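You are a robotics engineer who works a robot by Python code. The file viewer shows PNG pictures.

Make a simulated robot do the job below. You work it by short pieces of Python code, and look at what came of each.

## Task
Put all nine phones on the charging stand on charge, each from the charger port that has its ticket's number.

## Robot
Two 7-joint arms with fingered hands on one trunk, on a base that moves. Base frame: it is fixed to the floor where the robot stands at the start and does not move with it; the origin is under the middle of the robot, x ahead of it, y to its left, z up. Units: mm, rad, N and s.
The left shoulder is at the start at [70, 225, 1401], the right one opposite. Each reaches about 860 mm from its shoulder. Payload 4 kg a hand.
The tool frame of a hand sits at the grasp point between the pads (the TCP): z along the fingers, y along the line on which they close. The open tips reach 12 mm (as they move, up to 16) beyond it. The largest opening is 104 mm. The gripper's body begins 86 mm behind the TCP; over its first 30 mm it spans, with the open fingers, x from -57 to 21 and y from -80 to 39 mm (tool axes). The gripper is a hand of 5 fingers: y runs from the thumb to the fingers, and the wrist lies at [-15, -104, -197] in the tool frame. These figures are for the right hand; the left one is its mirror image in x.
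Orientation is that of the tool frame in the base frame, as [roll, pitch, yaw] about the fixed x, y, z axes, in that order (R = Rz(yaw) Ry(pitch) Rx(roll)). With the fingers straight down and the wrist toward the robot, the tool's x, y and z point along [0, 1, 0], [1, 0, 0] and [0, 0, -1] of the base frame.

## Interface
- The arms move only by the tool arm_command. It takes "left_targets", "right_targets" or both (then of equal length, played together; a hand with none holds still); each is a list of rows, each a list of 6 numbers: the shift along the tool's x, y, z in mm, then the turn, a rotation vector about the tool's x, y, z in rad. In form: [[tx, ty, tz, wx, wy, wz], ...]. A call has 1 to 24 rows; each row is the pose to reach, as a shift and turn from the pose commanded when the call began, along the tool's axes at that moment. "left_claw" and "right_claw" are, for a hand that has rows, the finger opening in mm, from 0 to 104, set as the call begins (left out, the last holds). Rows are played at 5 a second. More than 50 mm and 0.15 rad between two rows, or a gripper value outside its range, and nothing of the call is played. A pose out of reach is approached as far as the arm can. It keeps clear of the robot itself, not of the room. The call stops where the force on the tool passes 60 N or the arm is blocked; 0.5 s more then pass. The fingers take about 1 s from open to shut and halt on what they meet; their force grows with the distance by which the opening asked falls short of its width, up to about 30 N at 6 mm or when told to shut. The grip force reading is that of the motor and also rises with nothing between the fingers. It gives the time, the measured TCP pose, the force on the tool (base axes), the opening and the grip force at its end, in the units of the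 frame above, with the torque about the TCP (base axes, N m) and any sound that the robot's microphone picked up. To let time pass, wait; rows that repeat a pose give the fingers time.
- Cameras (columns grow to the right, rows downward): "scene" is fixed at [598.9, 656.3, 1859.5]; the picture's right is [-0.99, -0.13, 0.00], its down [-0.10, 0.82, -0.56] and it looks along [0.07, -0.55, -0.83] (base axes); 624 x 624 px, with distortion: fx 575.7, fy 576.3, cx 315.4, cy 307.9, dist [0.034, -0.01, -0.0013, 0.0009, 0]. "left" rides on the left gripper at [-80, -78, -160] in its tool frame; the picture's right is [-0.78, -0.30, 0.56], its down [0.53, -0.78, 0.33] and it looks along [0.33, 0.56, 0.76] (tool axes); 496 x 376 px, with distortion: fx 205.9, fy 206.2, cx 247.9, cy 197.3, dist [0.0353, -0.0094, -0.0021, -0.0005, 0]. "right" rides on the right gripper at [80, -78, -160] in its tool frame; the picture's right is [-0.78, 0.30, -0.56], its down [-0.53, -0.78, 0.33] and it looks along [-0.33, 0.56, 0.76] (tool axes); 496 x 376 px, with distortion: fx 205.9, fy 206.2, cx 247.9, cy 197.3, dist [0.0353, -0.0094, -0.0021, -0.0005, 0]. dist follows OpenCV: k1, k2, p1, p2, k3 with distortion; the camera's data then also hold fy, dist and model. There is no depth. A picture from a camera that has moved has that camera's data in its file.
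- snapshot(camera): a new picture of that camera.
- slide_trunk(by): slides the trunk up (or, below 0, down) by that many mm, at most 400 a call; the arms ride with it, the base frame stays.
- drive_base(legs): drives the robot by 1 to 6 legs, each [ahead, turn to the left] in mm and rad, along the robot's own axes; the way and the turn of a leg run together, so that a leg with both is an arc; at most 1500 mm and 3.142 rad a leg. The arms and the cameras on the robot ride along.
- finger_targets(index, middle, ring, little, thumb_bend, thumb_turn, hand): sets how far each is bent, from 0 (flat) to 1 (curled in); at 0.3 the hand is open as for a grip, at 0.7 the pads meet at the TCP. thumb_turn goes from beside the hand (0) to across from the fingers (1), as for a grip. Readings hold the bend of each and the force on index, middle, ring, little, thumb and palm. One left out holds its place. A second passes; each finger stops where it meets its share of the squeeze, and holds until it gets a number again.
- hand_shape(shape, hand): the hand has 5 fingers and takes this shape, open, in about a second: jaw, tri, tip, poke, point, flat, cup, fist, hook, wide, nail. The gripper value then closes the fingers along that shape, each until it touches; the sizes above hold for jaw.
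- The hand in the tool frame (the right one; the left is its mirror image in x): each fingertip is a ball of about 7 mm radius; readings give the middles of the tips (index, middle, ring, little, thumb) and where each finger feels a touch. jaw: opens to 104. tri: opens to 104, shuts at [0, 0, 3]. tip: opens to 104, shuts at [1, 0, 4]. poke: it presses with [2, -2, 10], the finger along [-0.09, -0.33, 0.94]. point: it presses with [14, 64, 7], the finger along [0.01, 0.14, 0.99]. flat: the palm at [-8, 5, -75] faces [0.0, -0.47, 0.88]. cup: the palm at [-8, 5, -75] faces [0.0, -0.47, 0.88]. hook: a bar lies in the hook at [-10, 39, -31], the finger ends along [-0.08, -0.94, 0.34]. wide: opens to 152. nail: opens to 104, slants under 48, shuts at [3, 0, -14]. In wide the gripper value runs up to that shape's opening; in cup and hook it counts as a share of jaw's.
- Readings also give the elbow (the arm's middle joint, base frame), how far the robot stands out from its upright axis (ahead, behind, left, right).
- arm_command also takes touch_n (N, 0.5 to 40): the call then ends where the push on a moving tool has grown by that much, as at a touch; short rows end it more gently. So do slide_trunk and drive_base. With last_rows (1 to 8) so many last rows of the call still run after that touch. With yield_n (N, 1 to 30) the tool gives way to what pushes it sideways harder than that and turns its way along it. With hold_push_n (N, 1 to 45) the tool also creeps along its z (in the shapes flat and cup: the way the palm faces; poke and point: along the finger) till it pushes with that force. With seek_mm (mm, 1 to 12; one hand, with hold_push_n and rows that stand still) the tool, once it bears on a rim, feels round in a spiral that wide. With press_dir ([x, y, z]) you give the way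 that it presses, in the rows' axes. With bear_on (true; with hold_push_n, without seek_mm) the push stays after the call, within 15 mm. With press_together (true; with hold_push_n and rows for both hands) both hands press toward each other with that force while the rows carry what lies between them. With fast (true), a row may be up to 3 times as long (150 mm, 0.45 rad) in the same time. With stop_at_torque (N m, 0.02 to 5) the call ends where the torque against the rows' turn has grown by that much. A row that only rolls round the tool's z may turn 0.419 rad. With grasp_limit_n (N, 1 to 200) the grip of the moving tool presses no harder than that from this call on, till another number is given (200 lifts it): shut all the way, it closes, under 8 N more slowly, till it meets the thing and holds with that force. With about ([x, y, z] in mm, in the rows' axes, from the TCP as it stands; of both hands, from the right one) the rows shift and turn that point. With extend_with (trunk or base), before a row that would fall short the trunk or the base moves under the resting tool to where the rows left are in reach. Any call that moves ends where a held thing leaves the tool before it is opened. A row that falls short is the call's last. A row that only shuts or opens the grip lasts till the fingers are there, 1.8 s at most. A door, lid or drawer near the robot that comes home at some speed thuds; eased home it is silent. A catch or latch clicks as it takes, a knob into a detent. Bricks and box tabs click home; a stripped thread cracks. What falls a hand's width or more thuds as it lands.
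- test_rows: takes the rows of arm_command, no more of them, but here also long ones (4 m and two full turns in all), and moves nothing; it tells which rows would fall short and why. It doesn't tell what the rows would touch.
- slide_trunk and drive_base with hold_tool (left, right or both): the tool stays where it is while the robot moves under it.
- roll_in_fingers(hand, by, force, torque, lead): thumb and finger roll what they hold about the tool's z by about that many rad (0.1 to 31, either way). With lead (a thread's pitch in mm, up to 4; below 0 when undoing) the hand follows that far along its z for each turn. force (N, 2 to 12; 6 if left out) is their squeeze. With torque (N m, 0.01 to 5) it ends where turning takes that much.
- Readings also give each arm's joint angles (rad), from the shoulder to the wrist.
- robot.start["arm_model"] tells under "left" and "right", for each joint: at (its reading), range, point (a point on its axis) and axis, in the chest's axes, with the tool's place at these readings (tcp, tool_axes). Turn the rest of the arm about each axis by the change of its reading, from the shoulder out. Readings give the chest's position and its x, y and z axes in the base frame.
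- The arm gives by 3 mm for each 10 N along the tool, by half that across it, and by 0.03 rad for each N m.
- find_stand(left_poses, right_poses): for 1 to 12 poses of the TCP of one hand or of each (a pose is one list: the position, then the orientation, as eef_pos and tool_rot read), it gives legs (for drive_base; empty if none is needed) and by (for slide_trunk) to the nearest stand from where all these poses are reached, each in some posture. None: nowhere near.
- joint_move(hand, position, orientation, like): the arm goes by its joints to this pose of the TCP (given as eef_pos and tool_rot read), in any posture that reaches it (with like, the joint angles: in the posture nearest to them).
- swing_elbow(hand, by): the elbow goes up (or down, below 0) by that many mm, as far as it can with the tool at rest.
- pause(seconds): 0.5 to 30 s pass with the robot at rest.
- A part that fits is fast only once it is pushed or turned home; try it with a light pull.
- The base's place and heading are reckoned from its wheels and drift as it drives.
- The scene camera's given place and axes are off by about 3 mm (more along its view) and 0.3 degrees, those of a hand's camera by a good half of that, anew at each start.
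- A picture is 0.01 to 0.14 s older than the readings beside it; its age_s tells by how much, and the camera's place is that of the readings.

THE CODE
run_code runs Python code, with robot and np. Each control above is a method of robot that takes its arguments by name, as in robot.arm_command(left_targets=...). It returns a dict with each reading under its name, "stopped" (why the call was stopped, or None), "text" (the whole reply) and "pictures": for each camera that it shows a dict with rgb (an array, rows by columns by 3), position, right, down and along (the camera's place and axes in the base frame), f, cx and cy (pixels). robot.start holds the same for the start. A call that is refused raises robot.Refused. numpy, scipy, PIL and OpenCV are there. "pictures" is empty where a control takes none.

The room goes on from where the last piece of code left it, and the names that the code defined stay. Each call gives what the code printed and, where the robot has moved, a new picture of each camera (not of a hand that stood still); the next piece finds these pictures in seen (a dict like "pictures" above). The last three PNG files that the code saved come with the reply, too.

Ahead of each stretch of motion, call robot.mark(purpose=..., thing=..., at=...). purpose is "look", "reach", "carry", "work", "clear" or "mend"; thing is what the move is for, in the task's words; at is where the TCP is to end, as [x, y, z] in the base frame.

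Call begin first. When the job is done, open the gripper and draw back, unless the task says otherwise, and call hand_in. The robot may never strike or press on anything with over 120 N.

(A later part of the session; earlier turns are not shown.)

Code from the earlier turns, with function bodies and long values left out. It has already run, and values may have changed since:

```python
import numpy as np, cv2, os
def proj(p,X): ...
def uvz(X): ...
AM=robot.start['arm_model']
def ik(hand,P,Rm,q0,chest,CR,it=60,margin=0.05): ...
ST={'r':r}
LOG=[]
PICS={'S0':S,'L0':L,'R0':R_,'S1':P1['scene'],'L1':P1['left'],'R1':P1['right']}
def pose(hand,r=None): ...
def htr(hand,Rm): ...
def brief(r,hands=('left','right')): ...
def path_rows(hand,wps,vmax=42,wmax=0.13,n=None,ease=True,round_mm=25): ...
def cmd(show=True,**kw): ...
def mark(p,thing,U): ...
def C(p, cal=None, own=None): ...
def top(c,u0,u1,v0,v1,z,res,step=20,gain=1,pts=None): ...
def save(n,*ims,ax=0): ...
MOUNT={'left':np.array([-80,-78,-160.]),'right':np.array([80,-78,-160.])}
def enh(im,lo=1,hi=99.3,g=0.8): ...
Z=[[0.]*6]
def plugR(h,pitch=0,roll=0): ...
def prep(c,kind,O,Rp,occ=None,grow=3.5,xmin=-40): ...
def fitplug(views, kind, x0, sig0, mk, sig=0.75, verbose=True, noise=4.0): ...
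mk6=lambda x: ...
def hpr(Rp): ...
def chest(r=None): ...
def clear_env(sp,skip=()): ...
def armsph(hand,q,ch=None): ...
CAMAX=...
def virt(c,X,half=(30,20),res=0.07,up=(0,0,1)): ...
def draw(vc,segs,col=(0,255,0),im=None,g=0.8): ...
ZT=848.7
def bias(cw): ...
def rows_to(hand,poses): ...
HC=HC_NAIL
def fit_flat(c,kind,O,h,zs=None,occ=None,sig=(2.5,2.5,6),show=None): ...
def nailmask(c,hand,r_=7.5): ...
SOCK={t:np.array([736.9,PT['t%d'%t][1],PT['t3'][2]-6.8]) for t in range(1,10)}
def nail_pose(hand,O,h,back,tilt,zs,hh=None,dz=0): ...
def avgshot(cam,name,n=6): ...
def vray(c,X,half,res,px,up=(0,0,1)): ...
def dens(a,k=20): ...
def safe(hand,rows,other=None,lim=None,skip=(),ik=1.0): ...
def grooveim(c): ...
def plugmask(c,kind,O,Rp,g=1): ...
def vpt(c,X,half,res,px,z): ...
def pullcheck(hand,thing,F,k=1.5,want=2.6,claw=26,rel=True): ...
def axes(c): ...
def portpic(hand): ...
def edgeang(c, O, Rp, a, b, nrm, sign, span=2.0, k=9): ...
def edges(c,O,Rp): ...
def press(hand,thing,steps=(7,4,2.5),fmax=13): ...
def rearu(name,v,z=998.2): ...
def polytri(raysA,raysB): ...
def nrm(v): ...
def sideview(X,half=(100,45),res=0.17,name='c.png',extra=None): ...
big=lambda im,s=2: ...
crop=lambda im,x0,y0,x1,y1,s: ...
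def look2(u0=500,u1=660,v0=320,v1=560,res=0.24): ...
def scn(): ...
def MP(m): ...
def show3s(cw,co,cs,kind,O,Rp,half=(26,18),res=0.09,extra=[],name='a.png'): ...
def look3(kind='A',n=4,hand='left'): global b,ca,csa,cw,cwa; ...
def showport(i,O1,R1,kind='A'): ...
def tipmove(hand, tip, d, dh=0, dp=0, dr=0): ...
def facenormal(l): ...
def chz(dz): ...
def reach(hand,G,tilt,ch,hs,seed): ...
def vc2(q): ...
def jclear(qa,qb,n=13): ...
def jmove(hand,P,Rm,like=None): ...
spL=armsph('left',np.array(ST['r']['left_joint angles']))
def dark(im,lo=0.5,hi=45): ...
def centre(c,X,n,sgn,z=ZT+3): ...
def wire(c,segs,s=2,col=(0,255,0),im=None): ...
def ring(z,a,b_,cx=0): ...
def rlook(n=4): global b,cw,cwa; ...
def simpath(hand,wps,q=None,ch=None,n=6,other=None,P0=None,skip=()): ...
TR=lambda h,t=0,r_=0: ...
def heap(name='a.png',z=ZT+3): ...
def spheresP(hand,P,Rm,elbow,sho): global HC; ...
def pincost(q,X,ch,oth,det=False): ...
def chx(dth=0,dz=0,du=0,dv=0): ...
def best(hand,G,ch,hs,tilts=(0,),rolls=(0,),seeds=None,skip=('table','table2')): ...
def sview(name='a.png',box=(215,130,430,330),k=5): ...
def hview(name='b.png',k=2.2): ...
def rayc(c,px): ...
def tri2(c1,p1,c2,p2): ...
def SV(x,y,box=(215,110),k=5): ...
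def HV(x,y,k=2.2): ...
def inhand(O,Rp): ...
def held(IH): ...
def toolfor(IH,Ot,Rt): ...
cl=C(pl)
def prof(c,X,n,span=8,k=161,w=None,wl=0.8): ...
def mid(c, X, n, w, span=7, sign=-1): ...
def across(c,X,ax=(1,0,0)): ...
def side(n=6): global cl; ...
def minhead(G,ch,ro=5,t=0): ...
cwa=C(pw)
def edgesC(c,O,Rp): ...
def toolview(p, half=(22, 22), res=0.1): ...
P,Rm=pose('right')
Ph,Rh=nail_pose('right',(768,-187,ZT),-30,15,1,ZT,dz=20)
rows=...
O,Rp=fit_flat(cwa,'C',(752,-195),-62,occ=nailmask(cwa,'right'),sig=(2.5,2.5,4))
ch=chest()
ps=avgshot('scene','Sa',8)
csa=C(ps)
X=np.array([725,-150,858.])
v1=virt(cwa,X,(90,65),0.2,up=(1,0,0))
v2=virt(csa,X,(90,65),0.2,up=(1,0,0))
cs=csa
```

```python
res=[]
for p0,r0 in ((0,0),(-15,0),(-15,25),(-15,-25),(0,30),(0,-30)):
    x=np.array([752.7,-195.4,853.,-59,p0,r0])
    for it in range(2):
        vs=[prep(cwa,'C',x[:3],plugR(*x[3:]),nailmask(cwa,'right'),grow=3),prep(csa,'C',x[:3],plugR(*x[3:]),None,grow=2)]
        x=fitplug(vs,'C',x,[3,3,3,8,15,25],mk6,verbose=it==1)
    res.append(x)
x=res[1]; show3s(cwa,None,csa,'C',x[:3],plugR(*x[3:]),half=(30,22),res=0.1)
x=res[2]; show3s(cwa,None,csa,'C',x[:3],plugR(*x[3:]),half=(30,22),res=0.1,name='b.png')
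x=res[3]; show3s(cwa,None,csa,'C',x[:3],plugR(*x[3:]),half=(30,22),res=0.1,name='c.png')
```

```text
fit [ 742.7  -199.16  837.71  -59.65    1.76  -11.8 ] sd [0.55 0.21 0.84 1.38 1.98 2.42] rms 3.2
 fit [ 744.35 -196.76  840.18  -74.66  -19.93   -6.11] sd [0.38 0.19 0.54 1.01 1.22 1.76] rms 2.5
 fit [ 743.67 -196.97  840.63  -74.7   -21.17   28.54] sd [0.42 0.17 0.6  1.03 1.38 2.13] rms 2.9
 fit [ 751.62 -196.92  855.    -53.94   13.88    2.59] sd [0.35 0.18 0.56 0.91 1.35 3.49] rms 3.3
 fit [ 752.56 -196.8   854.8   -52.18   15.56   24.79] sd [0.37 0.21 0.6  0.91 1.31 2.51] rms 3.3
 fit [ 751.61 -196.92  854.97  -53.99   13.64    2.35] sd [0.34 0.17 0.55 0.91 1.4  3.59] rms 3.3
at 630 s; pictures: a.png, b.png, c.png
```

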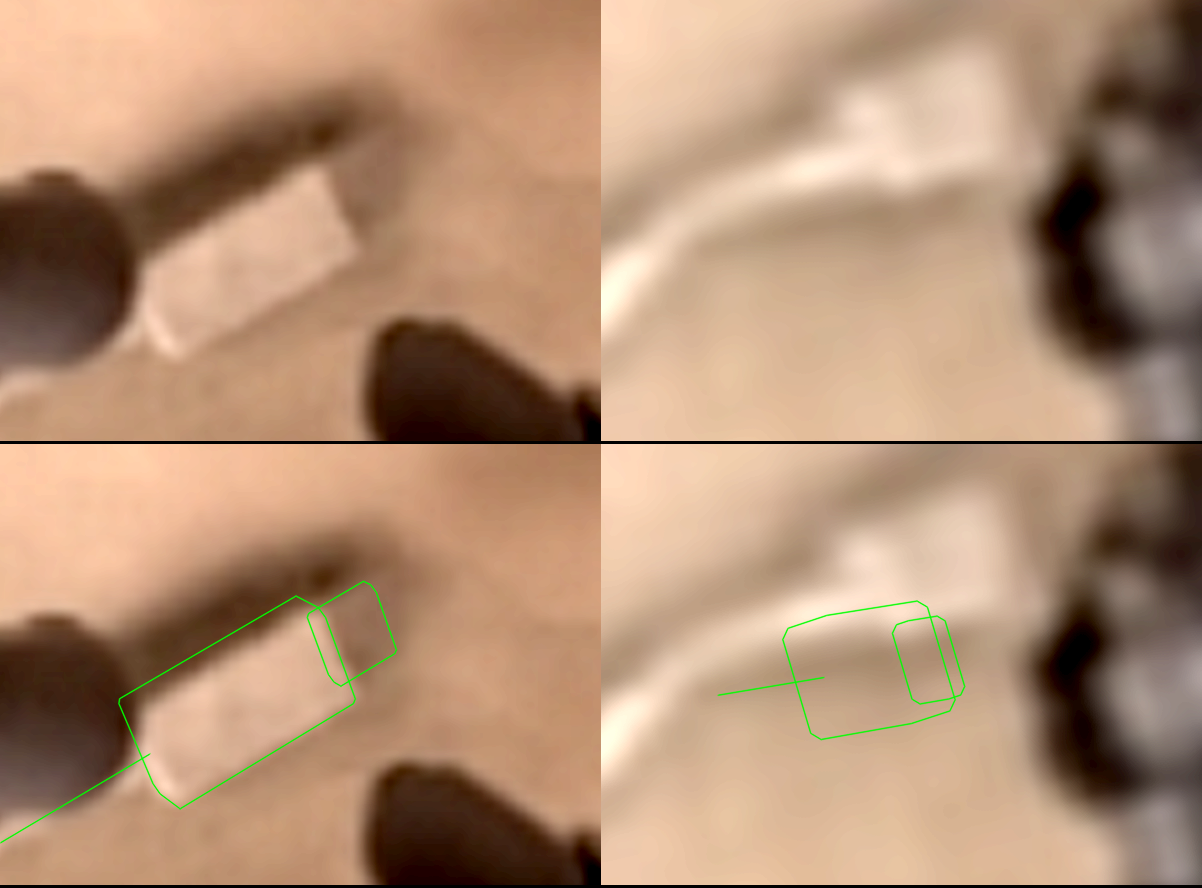

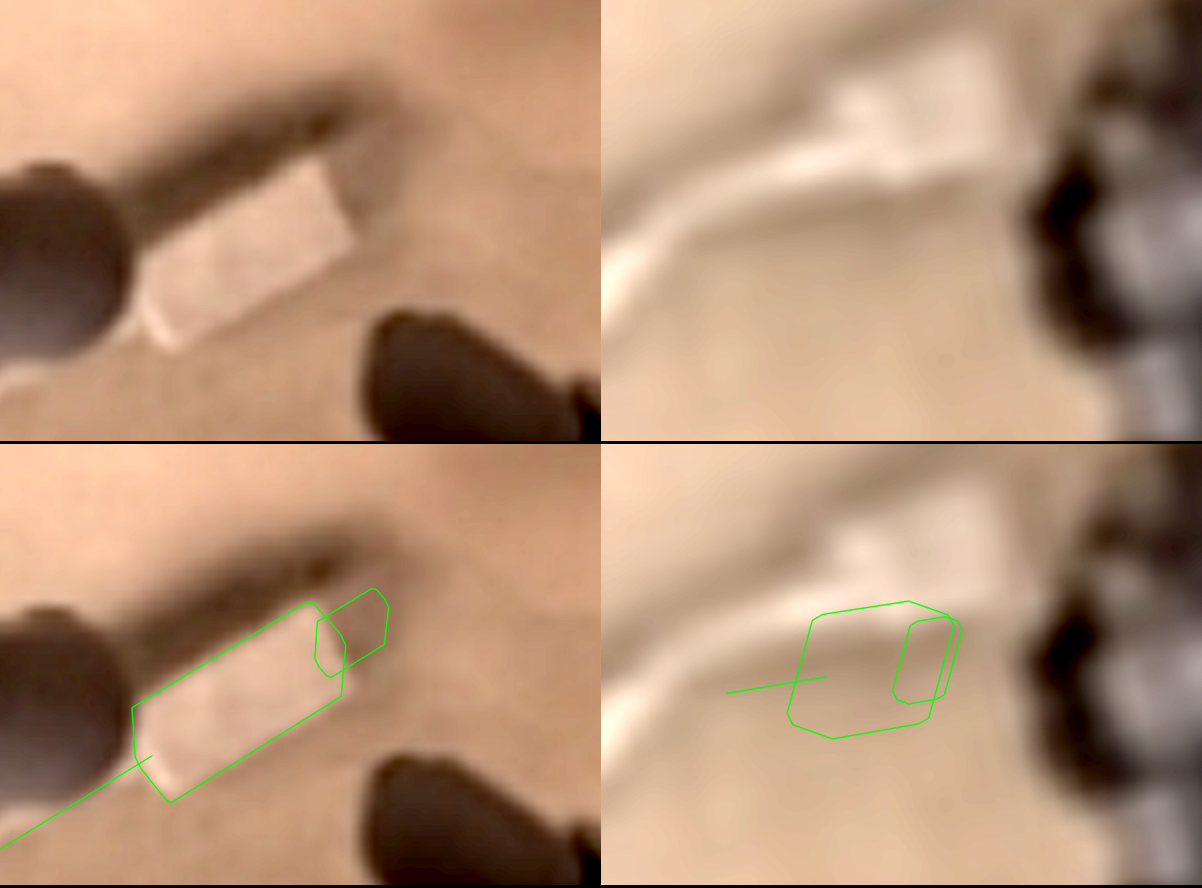

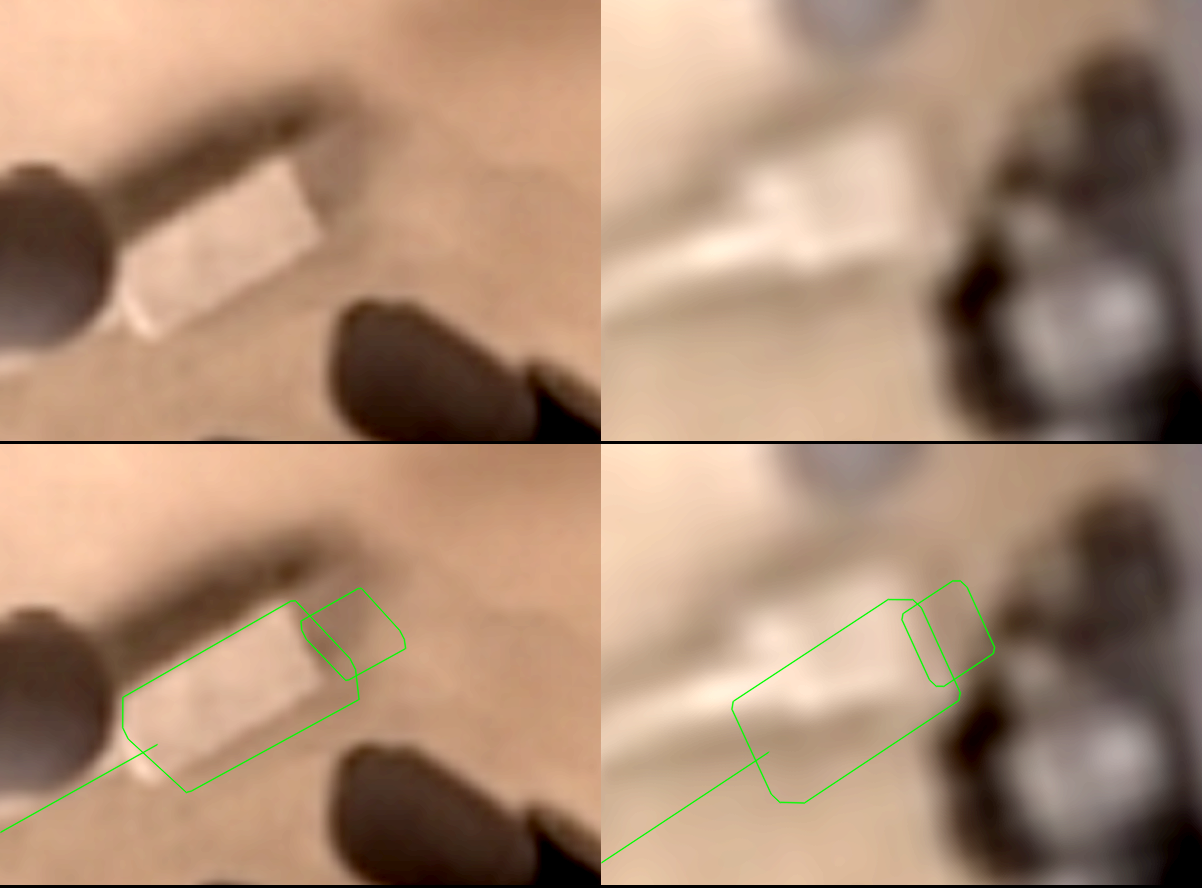

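```python
last=None
for i,r_ in enumerate(LOG):
    for h in ('left','right'):
        try:
            w=r_[h+'_width']; ff=r_[h+'_finger forces']; t=r_.get(h+'_touch')
        except KeyError: continue
        if t is None or t[0] is None or t[4] is None or ff[0]<2.5: continue
        P,Rm=pose(h,r_)
        print(i,r_['time'],h[0],P.round(0),htr(h,Rm).round(0),'w',w,'ff',ff[0],'tips',r_[h+'_fingertips'][0],r_[h+'_fingertips'][4],'t',t[0],t[4],'F',uvz(r_[h+'_force']).round(0),'snap' if 'snap' in r_['text'] else '')
```

```text
6.8, -12.6] [-2.0, -9.6, -15.6] t [-1.7, 3.5, -10.7] [-3.3, -4.6, -12.3] F [ 2. -0.  0.] 
98 180.4 l [721. 512. 896.] [ 2.  1. -1.] w 2.2 ff 17.1 tips [-4.0, 6.8, -12.6] [-3.3, -10.5, -15.9] t [-1.9, 2.9, -11.0] [-2.6, -5.3, -11.4] F [ 3. -1.  0.] 
113 205.5 l [688. 501. 844.] [ 1. 13. -1.] w 11.3 ff 7.9 tips [-4.2, 12.9, -12.3] [-2.4, -13.7, -15.1] t [-0.2, 8.7, -9.9] [-3.8, -9.5, -14.3] F [-1.  1.  4.] 
114 208.4 l [787. 482. 985.] [ 5. 13. -1.] w 8.9 ff 11.9 tips [-3.0, 11.5, -13.4] [-2.4, -13.7, -15.1] t [-0.4, 7.0, -8.9] [-1.0, -9.2, -10.3] F [-0. -0.  0.] 
115 209.5 l [797. 484. 985.] [-1. 11. -2.] w 8.9 ff 11.9 tips [-3.0, 11.5, -13.4] [-2.4, -13.7, -15.1] t [0.1, 7.3, -9.1] [-1.2, -8.5, -9.4] F [ 1. -0. -0.] 
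116 211.2 l [805. 482. 984.] [-2. 11. -1.] w 9.0 ff 13.6 tips [-3.0, 11.5, -13.4] [-2.4, -13.7, -15.1] t [-0.2, 6.9, -9.1] [-1.4, -8.3, -10.4] F [-0. -0.  0.] 
117 212.3 l [806. 484. 984.] [-1. 11. -1.] w 9.0 ff 16.4 tips [-4.2, 11.7, -12.0] [-2.0, -14.8, -15.2] t [-0.8, 6.9, -8.1] [-0.1, -9.2, -9.6] F [-9.  2. -1.] 
118 213.4 l [811. 484. 984.] [-1. 11. -1.] w 8.7 ff 16.3 tips [-4.2, 11.7, -12.0] [-0.8, -13.0, -16.4] t [-2.6, 8.1, -8.5] [-0.1, -7.9, -12.0] F [-9.  1.  1.] 
119 214.4 l [812. 483. 985.] [-1. 11. -1.] w 8.6 ff 16.6 tips [-4.2, 11.7, -12.0] [-2.5, -13.0, -16.3] t [-1.4, 8.2, -8.8] [-1.5, -8.1, -11.1] F [-13.   3.   2.] 
120 215.5 l [814. 482. 987.] [-1. 11. -1.] w 8.7 ff 18.0 tips [-3.4, 11.6, -11.5] [-4.1, -13.6, -16.2] t [-0.2, 8.0, -9.6] [-2.3, -8.3, -9.2] F [-10.   0.   3.] 
121 216.5 l [817. 483. 987.] [-1. 11. -1.] w 8.6 ff 23.8 tips [-3.4, 11.6, -11.5] [-4.5, -12.9, -14.9] t [-0.2, 8.2, -8.2] [-2.9, -7.9, -10.0] F [-11.   1.   1.] 
122 217.5 l [817. 483. 987.] [-1. 11. -1.] w 8.1 ff 23.7 tips [-3.4, 11.6, -11.5] [-5.4, -13.1, -15.0] t [-0.4, 7.2, -8.1] [-2.7, -9.4, -8.9] F [-10.   0.   3.] snap
123 218.8 l [817. 484. 988.] [-1. 11. -1.] w 7.3 ff 22.6 tips [-3.7, 9.9, -13.9] [-5.8, -14.5, -14.0] t [-1.5, 5.9, -7.9] [-3.8, -10.2, -7.2] F [4. 0. 2.] 
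145 311.0 l [598. 407. 863.] [-59.  30.   0.] w 0.3 ff 6.3 tips [-1.2, 6.6, 5.0] [-0.9, -10.5, 2.8] t [-0.8, 2.8, 5.6] [1.5, -6.5, 5.9] F [-1.  0.  2.] 
146 314.6 l [691. 437. 994.] [-33.  55. -73.] w 0.1 ff 8.8 tips [-1.3, 6.9, 5.4] [1.5, -10.2, 2.1] t [-0.5, 2.5, 3.9] [0.4, -4.6, 4.1] F [ 0. -1. -0.] 
147 319.1 l [789. 444. 995.] [ 73. -48. -75.] w 0.7 ff 10.1 tips [-0.9, 6.9, 4.1] [2.0, -10.3, 3.0] t [0.1, 2.8, 3.7] [1.2, -5.0, 2.9] F [-2. -0. -0.] 
148 320.1 l [797. 444. 994.] [ 99. -71. -75.] w 0.0 ff 9.5 tips [-0.6, 7.3, 5.0] [2.0, -10.3, 3.0] t [-0.5, 2.8, 4.0] [1.0, -5.0, 4.3] F [-2. -1.  0.] 
149 321.7 l [801. 442. 995.] [101. -73. -77.] w 0.0 ff 16.3 tips [-0.6, 7.3, 5.0] [2.3, -9.1, 3.3] t [0.1, 3.1, 3.8] [0.7, -4.5, 2.8] F [-2. -0. -2.] 
150 323.5 l [803. 443. 994.] [101. -73. -77.] w 0.0 ff 14.6 tips [-2.0, 7.4, 4.9] [3.4, -8.5, 3.1] t [0.3, 3.8, 4.1] [1.2, -3.6, 2.4] F [-2.  0. -1.] 
151 325.0 l [799. 446. 994.] [101. -73. -77.] w 0.0 ff 8.2 tips [-1.7, 4.8, 3.6] [4.7, -12.0, 3.9] t [-0.8, 1.4, 3.9] [2.6, -6.5, 4.0] F [-1.  0. -1.] 
152 326.2 l [799. 444. 995.] [100. -70. -72.] w 0.0 ff 8.2 tips [-1.7, 4.8, 3.6] [4.7, -12.0, 3.9] t [0.1, 1.2, 4.2] [2.7, -6.7, 3.7] F [-0. -1. -2.] 
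153 328.0 l [800. 444. 992.] [100. -70. -72.] w 0.0 ff 8.5 tips [-1.7, 4.8, 3.6] [4.7, -12.0, 3.9] t [-0.4, 0.9, 3.9] [1.9, -7.1, 4.7] F [-1.  0. -1.] 
154 329.8 l [805. 446. 991.] [100. -69. -72.] w 0.0 ff 17.7 tips [-1.8, 6.2, 5.0] [5.5, -9.0, 3.6] t [-0.2, 2.0, 3.9] [3.6, -4.6, 3.7] F [-2. -0. -1.] 
155 331.2 l [806. 445. 993.] [ 99. -69. -71.] w 0.0 ff 20.2 tips [-1.9, 6.2, 4.8] [5.5, -9.0, 3.6] t [0.2, 2.9, 5.2] [4.2, -4.0, 3.3] F [-6.  1. -4.] 
156 332.5 l [804. 445. 995.] [ 98. -66. -62.] w 0.0 ff 19.7 tips [-1.9, 6.2, 4.8] [6.8, -8.1, 3.1] t [0.2, 2.8, 4.4] [4.8, -4.1, 3.6] F [-6.  3. -4.] 
157 333.8 l [805. 441. 996.] [108. -66. -62.] w 0.0 ff 20.6 tips [-1.9, 6.2, 4.8] [6.8, -8.1, 3.1] t [-0.5, 2.9, 4.2] [4.2, -4.9, 3.1] F [-6.  4. -1.] 
158 335.4 l [807. 442. 994.] [120. -79. -59.] w 0.0 ff 19.8 tips [-1.9, 6.2, 4.8] [6.8, -8.1, 3.1] t [0.6, 3.1, 4.2] [4.8, -3.1, 3.2] F [-7.  0. -3.] 
159 336.7 l [808. 442. 991.] [124. -84. -63.] w 0.0 ff 19.1 tips [-1.9, 6.2, 4.8] [8.0, -7.3, 1.6] t [0.6, 3.1, 3.5] [4.3, -3.3, 3.0] F [-10.   2.  -1.] 
160 337.8 l [810. 442. 991.] [124. -83. -63.] w 0.0 ff 20.4 tips [-1.2, 7.4, 5.5] [8.0, -7.3, 1.6] t [0.0, 4.1, 4.4] [4.5, -2.5, 3.0] F [-14.   2.  -3.] 
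161 338.9 l [810. 443. 992.] [124. -83. -63.] w 0.0 ff 19.6 tips [-1.2, 7.4, 5.5] [8.0, -7.3, 1.6] t [0.8, 4.6, 3.1] [5.4, -2.4, 2.8] F [-16.   2.  -2.] 
162 340.0 l [810. 442. 993.] [123. -83. -63.] w 0.0 ff 21.0 tips [-1.2, 7.4, 5.5] [7.9, -5.7, 2.0] t [1.6, 3.9, 5.1] [4.6, -1.8, 3.0] F [-15.   2.  -4.] 
163 342.8 l [809. 441. 995.] [125. -84. -63.] w 0.0 ff 12.9 tips [-6.4, 6.6, 5.2] [4.2, -8.1, 3.1] t [-4.3, 2.1, 4.9] [1.4, -4.5, 3.1] F [ 1. -0. -3.] 
164 343.7 l [809. 441. 994.] [125. -84. -63.] w 0.0 ff 12.4 tips [-6.4, 6.6, 5.2] [4.2, -8.1, 3.1] t [-4.2, 2.4, 4.8] [0.7, -3.9, 2.8] F [ 2. -3. -1.] 
195 505.0 r [711. -93. 844.] [-85.   0.   0.] w 4.5 ff 4.3 tips [3.9, 8.2, -13.8] [1.7, -10.3, -16.6] t [1.8, 3.4, -10.1] [2.3, -5.6, -11.7] F [ 0. -1.  1.] 
196 510.7 r [ 741.  111. 1044.] [15. -0. 16.] w 2.2 ff 15.7 tips [4.1, 7.2, -14.6] [3.3, -11.8, -14.2] t [1.8, 2.4, -10.1] [1.2, -5.6, -9.7] F [ 0.  0. -0.] 
197 516.8 r [705. 305. 904.] [-3. -0.  9.] w 2.0 ff 16.8 tips [4.4, 7.6, -12.5] [2.2, -10.7, -15.3] t [1.7, 1.9, -10.1] [2.0, -6.4, -10.1] F [ 0. -0. -0.] 
198 525.1 r [710. 304. 897.] [-5.  2.  9.] w 2.0 ff 16.9 tips [4.4, 7.6, -12.5] [2.2, -10.7, -15.3] t [1.3, 2.2, -11.2] [1.8, -5.7, -10.0] F [ 0. -1. -0.] 
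199 530.8 r [717. 305. 898.] [-5.  2.  9.] w 1.9 ff 17.7 tips [4.4, 7.6, -12.5] [2.2, -10.7, -15.3] t [2.8, 2.7, -9.7] [1.3, -6.3, -9.8] F [1. 0. 0.] 
200 533.9 r [717. 304. 899.] [-5.  2.  9.] w 1.9 ff 17.6 tips [4.4, 7.6, -12.5] [2.7, -10.0, -15.6] t [1.7, 3.3, -10.1] [2.6, -5.9, -10.4] F [-5. -0.  1.] 
201 534.9 r [719. 306. 898.] [-5.  2.  9.] w 1.9 ff 17.5 tips [4.4, 7.6, -12.5] [2.7, -10.0, -15.6] t [2.1, 3.1, -9.4] [1.9, -6.3, -9.5] F [-8.  1.  1.] 
202 535.9 r [721. 306. 897.] [-5.  2.  9.] w 1.8 ff 17.9 tips [4.2, 8.3, -12.7] [1.5, -10.6, -15.9] t [2.3, 3.7, -9.3] [1.5, -5.2, -9.6] F [-10.  -1.   1.] 
203 537.0 r [724. 304. 898.] [-5.  2.  9.] w 1.8 ff 17.8 tips [4.3, 6.8, -13.1] [1.5, -10.6, -15.9] t [1.5, 2.8, -10.3] [0.2, -3.9, -10.6] F [-8. -1.  1.] snap
204 540.2 r [723. 304. 897.] [-5.  2.  9.] w 1.8 ff 18.1 tips [4.3, 6.8, -13.1] [1.5, -11.2, -14.8] t [0.6, 1.9, -9.6] [1.9, -5.3, -10.1] F [1. 2. 1.] 
205 541.0 r [722. 304. 897.] [-5.  2.  9.] w 1.8 ff 18.1 tips [4.3, 6.8, -13.1] [2.9, -11.5, -14.6] t [1.0, 2.5, -9.1] [2.4, -5.8, -10.3] F [4. 2. 0.] 
225 601.2 r [ 710. -182.  843.] [-80.   2.   3.] w 7.6 ff 5.4 tips [3.5, 10.8, -13.7] [2.9, -12.9, -15.3] t [1.9, 4.5, -10.0] [0.7, -7.5, -10.4] F [-0. -1.  4.] 
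226 606.0 r [699. 241. 907.] [2. 2. 3.] w 5.6 ff 15.4 tips [4.0, 9.1, -13.5] [2.3, -13.2, -15.1] t [0.2, 3.9, -7.1] [-0.2, -7.6, -8.8] F [-0.  1. -0.] 
227 606.9 r [712. 238. 899.] [1. 2. 2.] w 5.6 ff 15.3 tips [4.0, 9.1, -13.5] [2.3, -13.2, -15.1] t [-0.1, 3.7, -8.6] [0.1, -8.2, -9.3] F [ 1. -0. -1.] 
228 608.6 r [716. 239. 897.] [1. 2. 2.] w 5.6 ff 15.5 tips [4.0, 9.1, -13.5] [2.3, -13.2, -15.1] t [-0.5, 3.9, -7.8] [0.3, -8.2, -8.9] F [-1.  1.  0.] 
229 609.6 r [716. 240. 897.] [1. 2. 2.] w 5.6 ff 15.7 tips [4.0, 9.1, -13.5] [2.3, -13.2, -15.1] t [-0.6, 4.5, -8.4] [-0.2, -7.4, -8.8] F [-7.  1.  1.] 
230 610.5 r [718. 238. 898.] [1. 2. 2.] w 5.6 ff 15.4 tips [4.0, 9.1, -13.5] [1.0, -12.8, -15.2] t [-0.6, 3.8, -7.6] [-2.0, -8.1, -9.3] F [-10.   0.   0.] 
231 611.4 r [722. 239. 898.] [1. 2. 2.] w 5.5 ff 16.6 tips [4.0, 9.1, -13.5] [1.0, -12.8, -15.2] t [0.1, 3.9, -6.5] [-1.6, -8.3, -7.9] F [-7. -1.  1.] 
232 612.5 r [724. 238. 897.] [1. 2. 2.] w 5.4 ff 15.5 tips [4.0, 9.1, -13.5] [1.9, -13.4, -15.5] t [0.2, 3.9, -6.6] [-1.7, -7.7, -7.1] F [-6. -0.  0.]
at 630 s; pictures: none, as the robot has not moved
```

```python
for i,r_ in enumerate(LOG[:98]):
    for h in ('left',):
        try:
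            w=r_[h+'_width']; ff=r_[h+'_finger forces']; t=r_.get(h+'_touch')
        except KeyError: continue
        if t is None or t[0] is None or t[4] is None or ff[0]<2.5 or not(3<w<8.4): continue
        P,Rm=pose(h,r_)
        print(i,P.round(0),htr(h,Rm).round(0),'w',w,'ff',ff[0],'tips',r_[h+'_fingertips'][0],r_[h+'_fingertips'][4],'t',t[0],t[4],'F',uvz(r_[h+'_force']).round(0),'snap' if 'snap' in r_['text'] else '')
print(ST['r']['right_fingertips'], ST['r'].get('right_finger bends'), [k for k in ST['r'].keys() if k.startswith('right')])
```

```text
4 [639. 560. 850.] [23.  0.  0.] w 5.5 ff 8.4 tips [-4.1, 8.7, -13.0] [-1.6, -14.1, -15.4] t [-0.3, 4.5, -7.4] [0.9, -7.8, -7.2] F [-1.  1.  4.] 
5 [640. 562. 879.] [23.  0.  0.] w 5.3 ff 5.0 tips [-4.1, 8.7, -13.0] [-1.7, -12.6, -15.6] t [-0.4, 4.4, -7.1] [0.6, -8.0, -7.1] F [-0. -1.  0.] 
6 [712. 576. 903.] [ 0. -0.  0.] w 4.0 ff 11.4 tips [-4.1, 8.7, -13.0] [-2.9, -13.3, -14.2] t [0.8, 3.3, -7.3] [1.8, -8.8, -7.1] F [-0. -0. -0.] 
7 [711. 576. 903.] [ 0. -0.  0.] w 4.0 ff 11.4 tips [-4.1, 8.7, -13.0] [-2.9, -13.3, -14.2] t [1.2, 3.3, -7.2] [2.0, -9.1, -7.6] F [ 1. -1.  0.] 
8 [720. 579. 903.] [ 1. -1. -1.] w 4.0 ff 11.5 tips [-3.9, 8.6, -12.0] [-2.9, -13.3, -14.2] t [0.8, 2.6, -7.2] [1.1, -7.6, -6.8] F [0. 0. 0.] 
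9 [729. 579. 904.] [ 1. -0. -1.] w 4.2 ff 13.0 tips [-4.1, 8.3, -13.2] [-1.9, -12.6, -14.2] t [-1.2, 3.8, -8.3] [0.0, -9.9, -7.3] F [-4.  0.  2.] 
13 [719. 572. 898.] [ 11.  32. -10.] w 6.9 ff 6.6 tips [-0.3, 10.1, 3.8] [0.3, -11.9, 2.9] t [-1.8, 5.2, 3.8] [0.0, -7.3, 2.9] F [-1. -0.  0.] 
14 [710. 576. 909.] [2. 0. 1.] w 6.0 ff 19.0 tips [-0.3, 10.1, 3.8] [-0.6, -10.6, 2.0] t [-0.8, 6.0, 4.3] [-0.3, -6.1, 2.9] F [-1. -0. -1.] 
15 [715. 575. 911.] [7. 1. 4.] w 6.0 ff 18.8 tips [-0.3, 10.1, 3.8] [-1.2, -10.8, 2.5] t [-1.1, 5.7, 3.8] [-1.1, -6.0, 2.7] F [ 1.  0. -0.] 
16 [722. 574. 910.] [ 8. -0.  4.] w 5.3 ff 18.7 tips [-0.3, 10.1, 3.8] [-1.2, -10.8, 2.5] t [-1.0, 5.9, 4.2] [-1.4, -5.7, 3.1] F [-5.  0.  0.] snap
17 [721. 575. 910.] [ 7. -0.  4.] w 5.3 ff 18.5 tips [-1.0, 9.1, 4.6] [-1.1, -10.5, 2.3] t [-0.8, 5.8, 4.0] [-2.0, -6.2, 3.1] F [-1. -1.  0.] 
18 [719. 574. 911.] [ 7. -0.  4.] w 5.6 ff 18.6 tips [-1.0, 9.1, 4.6] [-1.8, -10.8, 1.8] t [-0.9, 5.3, 3.3] [-1.4, -6.5, 3.0] F [ 1. -2. -1.] 
23 [ 789.  391. 1006.] [-0. 20.  0.] w 7.4 ff 5.0 tips [-2.8, 3.1, 2.1] [1.0, -10.5, 0.5] t [2.3, 2.1, 8.5] [5.7, -11.4, 8.3] F [ 0. -0.  0.] 
49 [648. 371. 842.] [-8.  0.  0.] w 7.9 ff 7.1 tips [-2.9, 10.2, -14.3] [-3.0, -12.8, -15.5] t [-4.0, 7.8, -10.2] [-2.1, -7.2, -12.6] F [0. 1. 3.] 
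50 [672. 370. 886.] [-4. -0.  0.] w 5.7 ff 15.5 tips [-3.0, 8.4, -13.2] [-3.0, -12.8, -15.5] t [-0.3, 4.4, -9.2] [0.5, -7.8, -8.8] F [-0. -0. -0.] 
51 [711. 373. 898.] [-1. -3.  1.] w 5.7 ff 15.5 tips [-3.0, 8.4, -13.2] [-3.0, -12.8, -15.5] t [0.0, 4.5, -9.0] [-0.1, -7.8, -8.5] F [-1. -1.  1.] 
52 [714. 372. 899.] [-2. -2.  1.] w 5.7 ff 15.3 tips [-3.0, 8.4, -13.2] [-3.0, -12.8, -15.5] t [0.3, 4.6, -8.8] [0.2, -8.2, -8.5] F [ 0. -0. -1.] 
53 [730. 374. 901.] [-3.  6.  1.] w 5.2 ff 17.4 tips [-3.0, 8.4, -13.2] [-0.5, -11.9, -14.6] t [-1.0, 5.7, -7.8] [3.7, -7.8, -9.5] F [-4. -0.  1.] snap
54 [727. 374. 901.] [-3.  6.  1.] w 4.0 ff 16.6 tips [-4.0, 8.9, -13.1] [-2.1, -11.6, -15.2] t [-0.6, 4.9, -8.6] [0.8, -6.9, -8.3] F [2. 0. 0.] 
65 [702. 450. 893.] [ 1. 11.  0.] w 6.4 ff 16.4 tips [-4.1, 8.6, -14.9] [-1.8, -11.6, -14.7] t [-3.6, 5.0, -14.1] [-3.0, -6.3, -14.2] F [ 0. -0. -0.] 
66 [702. 450. 893.] [ 1. 11.  0.] w 6.4 ff 16.4 tips [-4.1, 8.6, -14.9] [-1.8, -11.6, -14.7] t [-4.8, 5.2, -14.2] [-3.6, -6.9, -14.4] F [ 0.  0. -0.] 
67 [710. 447. 894.] [ 8.  6. -0.] w 6.4 ff 16.2 tips [-4.1, 8.6, -14.9] [-1.8, -11.6, -14.7] t [-3.3, 5.1, -14.3] [-2.9, -7.3, -12.8] F [-0. -0.  0.] 
68 [718. 448. 896.] [ 8.  6. -0.] w 6.4 ff 16.7 tips [-4.1, 8.6, -14.9] [-1.1, -11.9, -15.1] t [-4.7, 4.9, -13.5] [-2.6, -6.7, -13.9] F [-1.  0.  0.] 
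69 [718. 448. 895.] [ 8.  6. -0.] w 6.4 ff 16.5 tips [-3.6, 9.4, -14.0] [0.4, -12.4, -15.1] t [-4.6, 5.6, -13.2] [-2.0, -7.0, -14.9] F [-7.  2. -0.] 
70 [722. 449. 894.] [ 8.  6. -0.] w 6.3 ff 16.6 tips [-3.6, 9.4, -14.0] [0.0, -11.2, -15.6] t [-4.1, 5.0, -13.7] [-0.2, -7.1, -14.9] F [-9.  2.  2.] 
71 [724. 448. 893.] [ 8.  6. -0.] w 6.3 ff 16.6 tips [-3.6, 9.4, -14.0] [0.4, -11.5, -15.2] t [-2.6, 5.1, -13.8] [-1.0, -5.6, -15.5] F [-11.   3.   2.] 
72 [725. 447. 895.] [ 9.  6. -0.] w 6.2 ff 17.0 tips [-3.6, 9.4, -14.0] [0.4, -11.5, -15.2] t [-3.0, 4.8, -13.9] [-1.6, -6.2, -14.9] F [-9.  4. -0.] snap
73 [723. 447. 893.] [ 8.  6. -0.] w 5.8 ff 17.1 tips [-3.6, 9.4, -14.0] [-1.2, -10.9, -16.4] t [-4.1, 5.2, -14.7] [-3.4, -7.2, -14.6] F [ 0.  2. -2.] 
74 [721. 445. 895.] [ 8.  6. -0.] w 5.8 ff 16.5 tips [-3.6, 9.4, -14.0] [-1.6, -11.7, -16.1] t [-4.1, 5.4, -14.0] [-2.5, -6.5, -14.5] F [ 3.  0. -1.] 
90 [619. 464. 843.] [ 2.  1. -1.] w 5.4 ff 3.9 tips [-3.9, 8.0, -13.5] [-1.7, -10.3, -16.3] t [-6.0, 4.5, -12.2] [-1.8, -4.4, -13.8] F [-0. -0.  2.] 
[[2.8, 19.2, -13.1], [-8.3, -3.9, -47.4], [-25.0, -6.7, -55.6], [-35.5, -7.8, -61.3], [2.0, -18.8, -14.7]] None ['right_eef_pos', 'right_tool_rot', 'right_force', 'right_wrist_torque', 'right_width', 'right_grip_force', 'right_shape', 'right_bend', 'right_finger forces', 'right_fingertips', 'right_joint angles', 'right_elbow', "right joints allow a turn about the tool's z of"]
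at 630 s; pictures: none, as the robot has not moved
```

```python
print(HC); print(MOUNT, CAMAX['left'])
side(); print(proj(cl,np.array([SOCK[4]])))
im=cv2.resize(enh(cl['rgb'],g=0.7),None,fx=2.2,fy=2.2,interpolation=cv2.INTER_CUBIC); save('a.png',im)
```

```text
[((-15, -104, -197), (-15, -104, -197), 50), ((-15, -104, -197), (-15, -50, -125), 42), ((0, -35, -110), (8, 22, -68), 20), ((-35, -35, -110), (-42, 22, -72), 18), ((-18, -35, -110), (-18, 22, -70), 20), ((10, 25, -65), (5, 42, -35), 12), ((5, 42, -35), (2, 14, -14), 9), ((-10, 25, -65), (-10, 20, -28), 11), ((-27, 25, -65), (-27, 18, -33), 11), ((-44, 25, -70), (-42, 14, -42), 10), ((3, -35, -95), (2, -45, -45), 19), ((2, -45, -45), (1, -40, -20), 12), ((1, -40, -20), (1, -15, -15), 9), ((83, -84, -168), (83, -84, -168), 25), ((83, -84, -168), (15, -85, -172), 11)]
{'left': array([ -80.,  -78., -160.]), 'right': array([  80.,  -78., -160.])} [[-0.78 -0.3   0.55]
 [ 0.53 -0.78  0.33]
 [ 0.33  0.55  0.76]]
[[411.74 220.56]]
at 630 s; pictures: a.png
```

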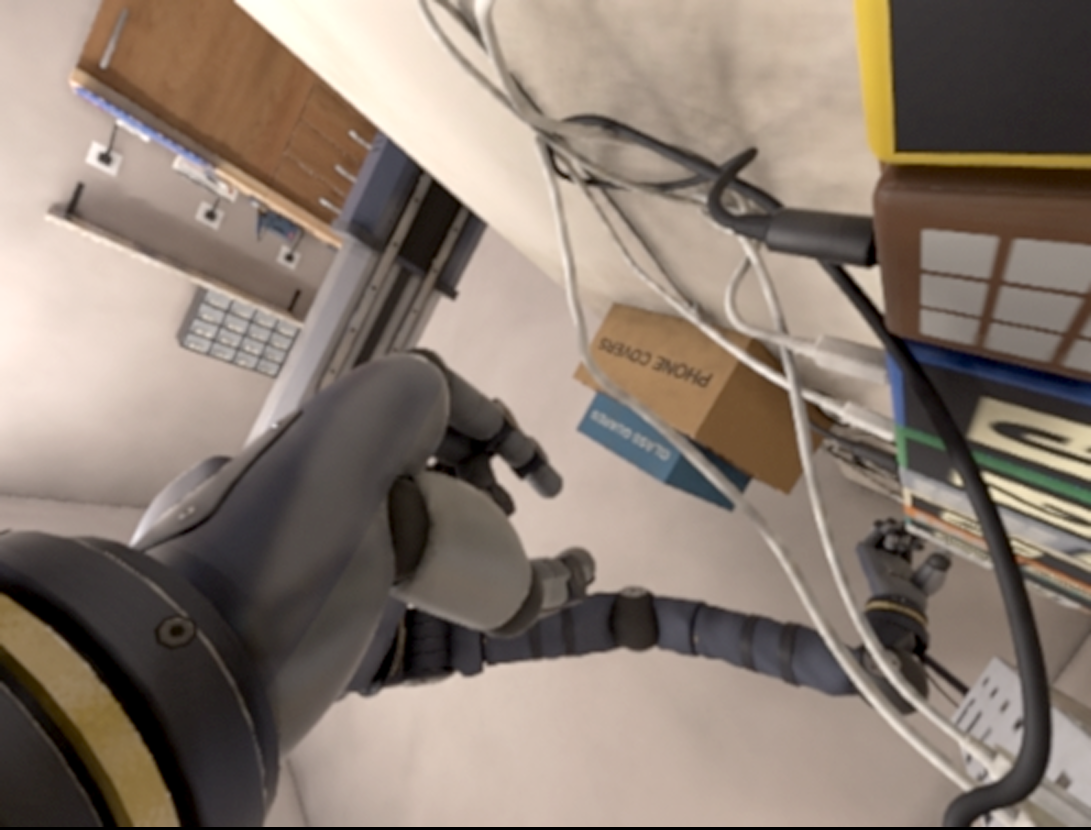

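```python
ch=chest(); qR=np.array(ST['r']['right_joint angles']); qL_=np.array(ST['r']['left_joint angles'])
PL,RL=pose('left'); PR,RR=pose('right')
for dz in (-40,-60,-80,-100):
    c2=(ch[0]+[0,0,dz],ch[1])
    qL_,e=ik('left',PL,RL,qL_,*c2,margin=0.0); qR,e2=ik('right',PR,RR,qR,*c2,margin=0.0)
    Pg,Rg=nail_pose('right',(753,-195,ZT),-75,15,0,ZT)
    q3,e3=ik('right',Pg,Rg,qR,*c2,margin=0.0,it=150)
    print(dz,'L',qL_.round(2),round(e,1),{k:round(v) for k,v in clear_env(armsph('left',qL_,c2)).items() if v<30})
    print('    R',qR.round(2),round(e2,1),' grip',q3.round(2),round(e3,1),{k:round(v) for k,v in clear_env(armsph('right',q3,c2)).items() if v<40})
print(np.array(AM['right']['range']).T); print(np.array(AM['left']['range']).T)
```

```text
-40 L [ 0.8   0.55 -1.16  1.07  2.31 -1.71  2.3 ] 0.1 {'stand': 20, 'cordsA': 25, 'cordsB': 19}
    R [ 0.65  0.88 -0.95  1.04  0.69 -1.61  2.37] 0.1  grip [ 0.94  0.54 -0.83  0.13  0.76 -1.61  2.58] 8.1 {'table2': 2}
-60 L [ 0.82  0.58 -1.15  1.13  2.33 -1.69  2.35] 0.0 {'stand': 20, 'cordsA': 25, 'cordsB': 19}
    R [ 0.66  0.92 -0.94  1.11  0.71 -1.66  2.38] 0.0  grip [ 0.97  0.55 -0.84  0.13  0.76 -1.65  2.57] 0.5 {'table2': -1, 'wall': 36}
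-80 L [ 0.83  0.61 -1.13  1.2   2.35 -1.68  2.4 ] 0.0 {'stand': 20, 'cordsA': 25, 'cordsB': 19}
    R [ 0.67  0.96 -0.93  1.17  0.72 -1.7   2.38] 0.0  grip [ 0.87  0.68 -0.81  0.46  0.8  -1.8   2.69] 0.3 {'table2': -1, 'wall': 36}
-100 L [ 0.85  0.63 -1.12  1.25  2.37 -1.68  2.44] 0.0 {'stand': 20, 'cordsA': 25, 'cordsB': 19}
    R [ 0.68  0.99 -0.92  1.22  0.74 -1.75  2.38] 0.0  grip [ 0.85  0.74 -0.79  0.59  0.83 -1.87  2.73] 0.1 {'table2': -1, 'wall': 36}
[[-1.15 -0.4  -2.57  0.03 -2.86 -2.01 -3.  ]
 [ 2.97  2.57  2.57  2.51  2.86  2.01  3.  ]]
[[-1.15 -0.4  -2.57  0.03 -2.86 -2.01 -3.  ]
 [ 2.97  2.57  2.57  2.51  2.86  2.01  3.  ]]
at 630 s; pictures: none, as the robot has not moved
```

```python
Ph,Rh=nail_pose('right',(753,-195,ZT),-73,15,0,ZT,dz=17)
mark('reach','white cable for phone 4',Ph)
r=robot.slide_trunk(by=-85,hold_tool='both'); ST['r']=r; brief(r); print(chest()[0])
spL=armsph('left',np.array(r['left_joint angles']))
rows=path_rows('right',[(Ph,Rh)],wmax=0.14)
safe('right',rows,spL)
r=cmd(right_targets=rows)
cs=scn(); rlook(); hview('b.png')
ps=avgshot('scene','Sa',8); ps['pre']=True; csa=C(ps)
O=np.array([753,-195,ZT+3.6]); Rp=plugR(-74,-20,0)
show3s(cwa,None,csa,'C',O,Rp,half=(30,22),res=0.1)
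```

```text
t 632.5 stopped None
  left P [ 661.7  450.4 1008. ] h/t/r [ 93.5 -96.6 -28.8] F [-0.4  0.9  1.2] w 22.5 g 0.1 tips [0.2, 19.2, 3.8] [-0.2, -19.6, 2.8] ff [0.1, 0.0, 0.0, 0.0, 0.1, 0.1] elb [ 461.  752. 1130.] q [ 0.83  0.61 -1.13  1.21  2.35 -1.68  2.41]
  right P [ 754.3 -179.9  866.1] h/t/r [-29.7   1.1   0.3] F [-0.8  0.7 -0.3] w 22.5 g 0.1 tips [2.8, 19.2, -13.1] [2.0, -18.8, -14.7] ff [0.1, 0.0, 0.0, 0.0, 0.0, 0.1] elb [ 501. -132. 1164.] q [ 0.68  0.96 -0.94  1.17  0.72 -1.71  2.38]
[ 232.48  321.2  1314.1 ]
right 7 rows; q [ 0.83  0.75 -0.8   0.62  0.83 -1.87  2.71] {'table2': (15.8, 6), 'wall': (37.1, 1), 'ikerr': (-0.1, 4)}
t 634.2 stopped None
  right P [ 746.  -179.7  858.2] h/t/r [-73.1   0.2  -0. ] F [ 1.  -0.2 -0.1] w 22.5 g 0.1 tips [2.8, 19.2, -13.1] [2.0, -18.8, -14.7] ff [0.1, 0.1, 0.0, 0.0, 0.1, 0.0] elb [ 556.  -75. 1152.] q [ 0.83  0.74 -0.77  0.62  0.8  -1.87  2.71]
  >> right joints allow a turn about the tool's z of: [0.175, -2.618]
bias [ 0.7 -1.7 -0.5]
at 634 s; pictures: scene, right, b.png, a.png
```

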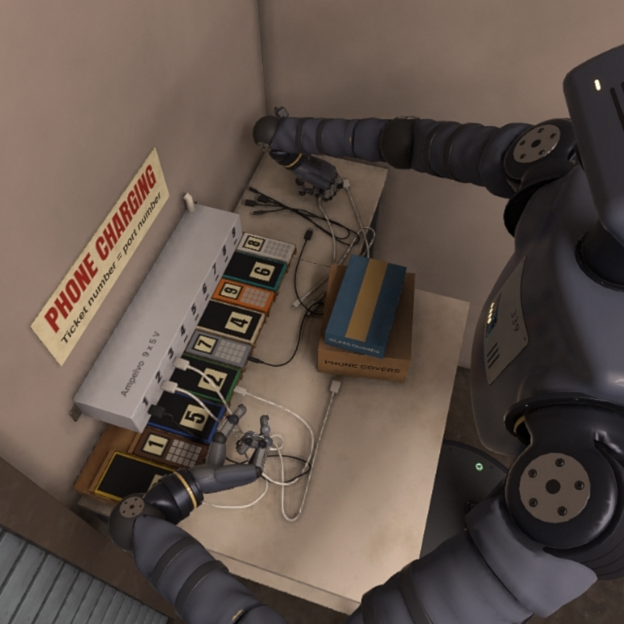

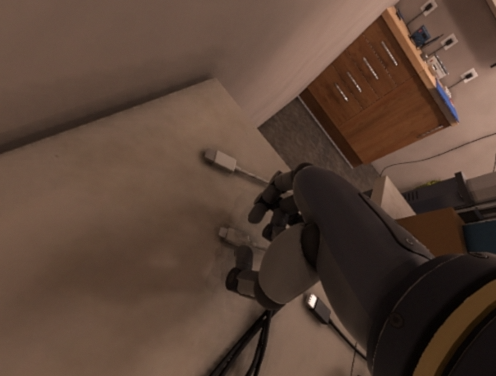

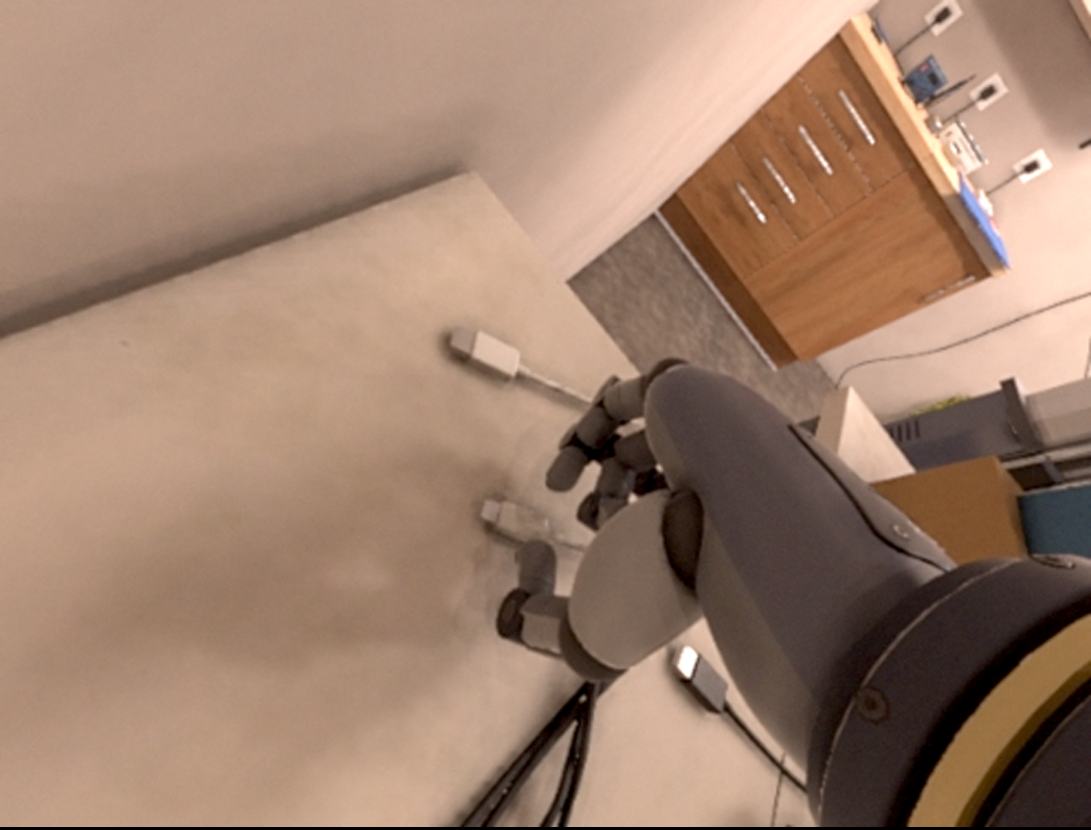

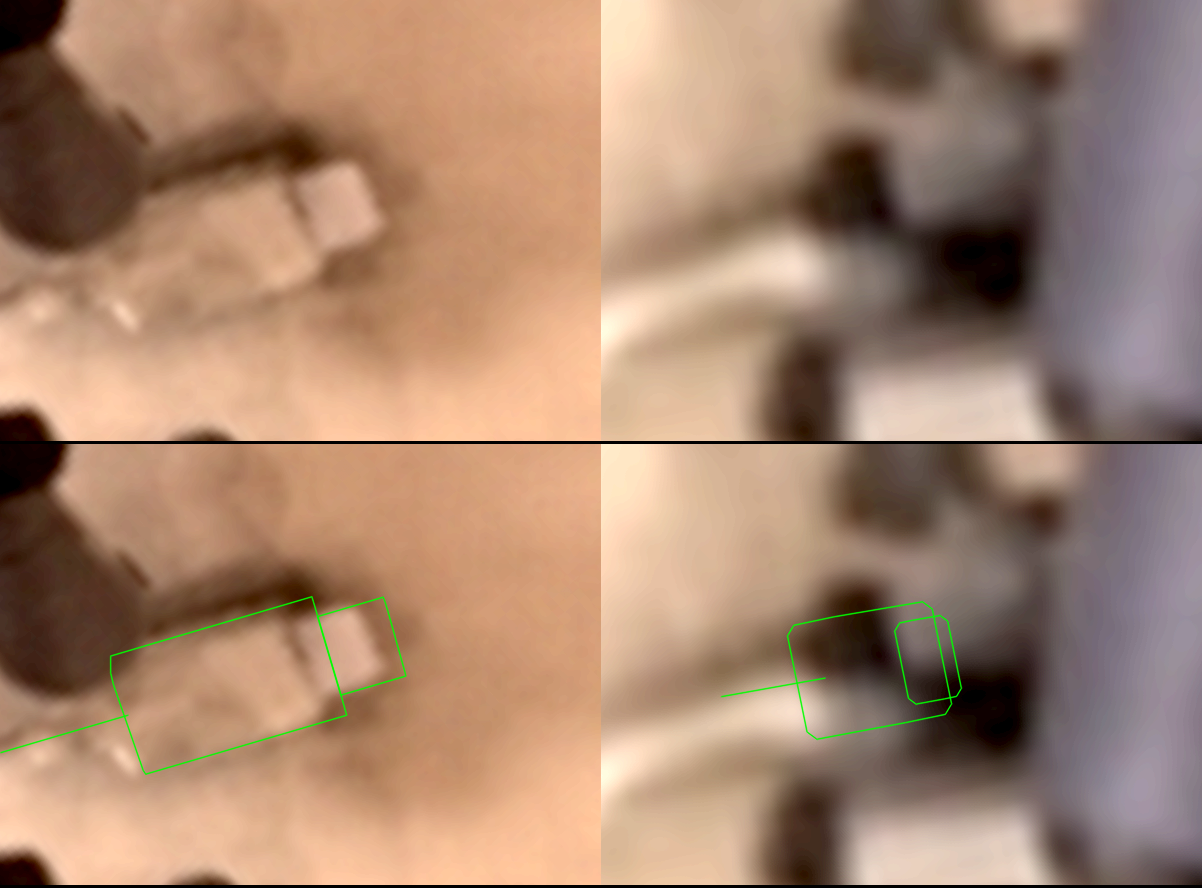

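```python
names=[k for k in PICS if k.startswith('R2')][-4:]; print(names,[np.round(C(PICS[k])['position'],0) for k in names])
cprev=C(PICS[names[-2]])
for p0 in (-5,-20):
  for cams in ([cwa],[cwa,cprev]):
    x=np.array([752.,-193.5,ZT+3.4,-68,p0,0])
    for it in range(2):
        vs=[prep(c_,'C',x[:3],plugR(*x[3:]),nailmask(c_,'right') if c_ is cwa else None,grow=2.5,) for c_ in cams]
        x=fitplug(vs,'C',x,[3,3,0.3,8,10,8],mk6,verbose=it==1)
O=x[:3]; Rp=plugR(*x[3:])
show3s(cwa,cprev,None,'C',O,Rp,half=(30,22),res=0.1)
print(edgeang(cwa,O,Rp,(0,-4,3.15),(0,4,3.15),(1,0,0),-1))
```

```text
['R251', 'R253', 'R255', 'R257'] [array([ 747., -145., 1129.]), array([ 822., -143., 1018.]), array([ 859., -154., 1027.]), array([ 842., -234., 1020.])]
 fit [ 752.25 -192.78  852.08  -60.45    7.29   -1.96] sd [0.2  0.16 0.3  0.82 1.62 2.38] rms 2.5
 fit [ 753.95 -193.18  854.97  -72.8   -20.76    2.15] sd [0.2  0.09 0.31 0.44 0.52 1.16] rms 3.5
 fit [ 752.21 -192.81  852.06  -59.47    7.3    -4.01] sd [0.2  0.16 0.3  0.78 1.55 2.52] rms 2.6
 fit [ 753.99 -192.58  855.33  -76.89  -25.45    1.57] sd [0.2  0.11 0.28 0.65 0.8  1.21] rms 3.4
(np.float64(-12.0), np.float64(-0.51), np.float64(0.19))
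at 634 s; pictures: a.png
```

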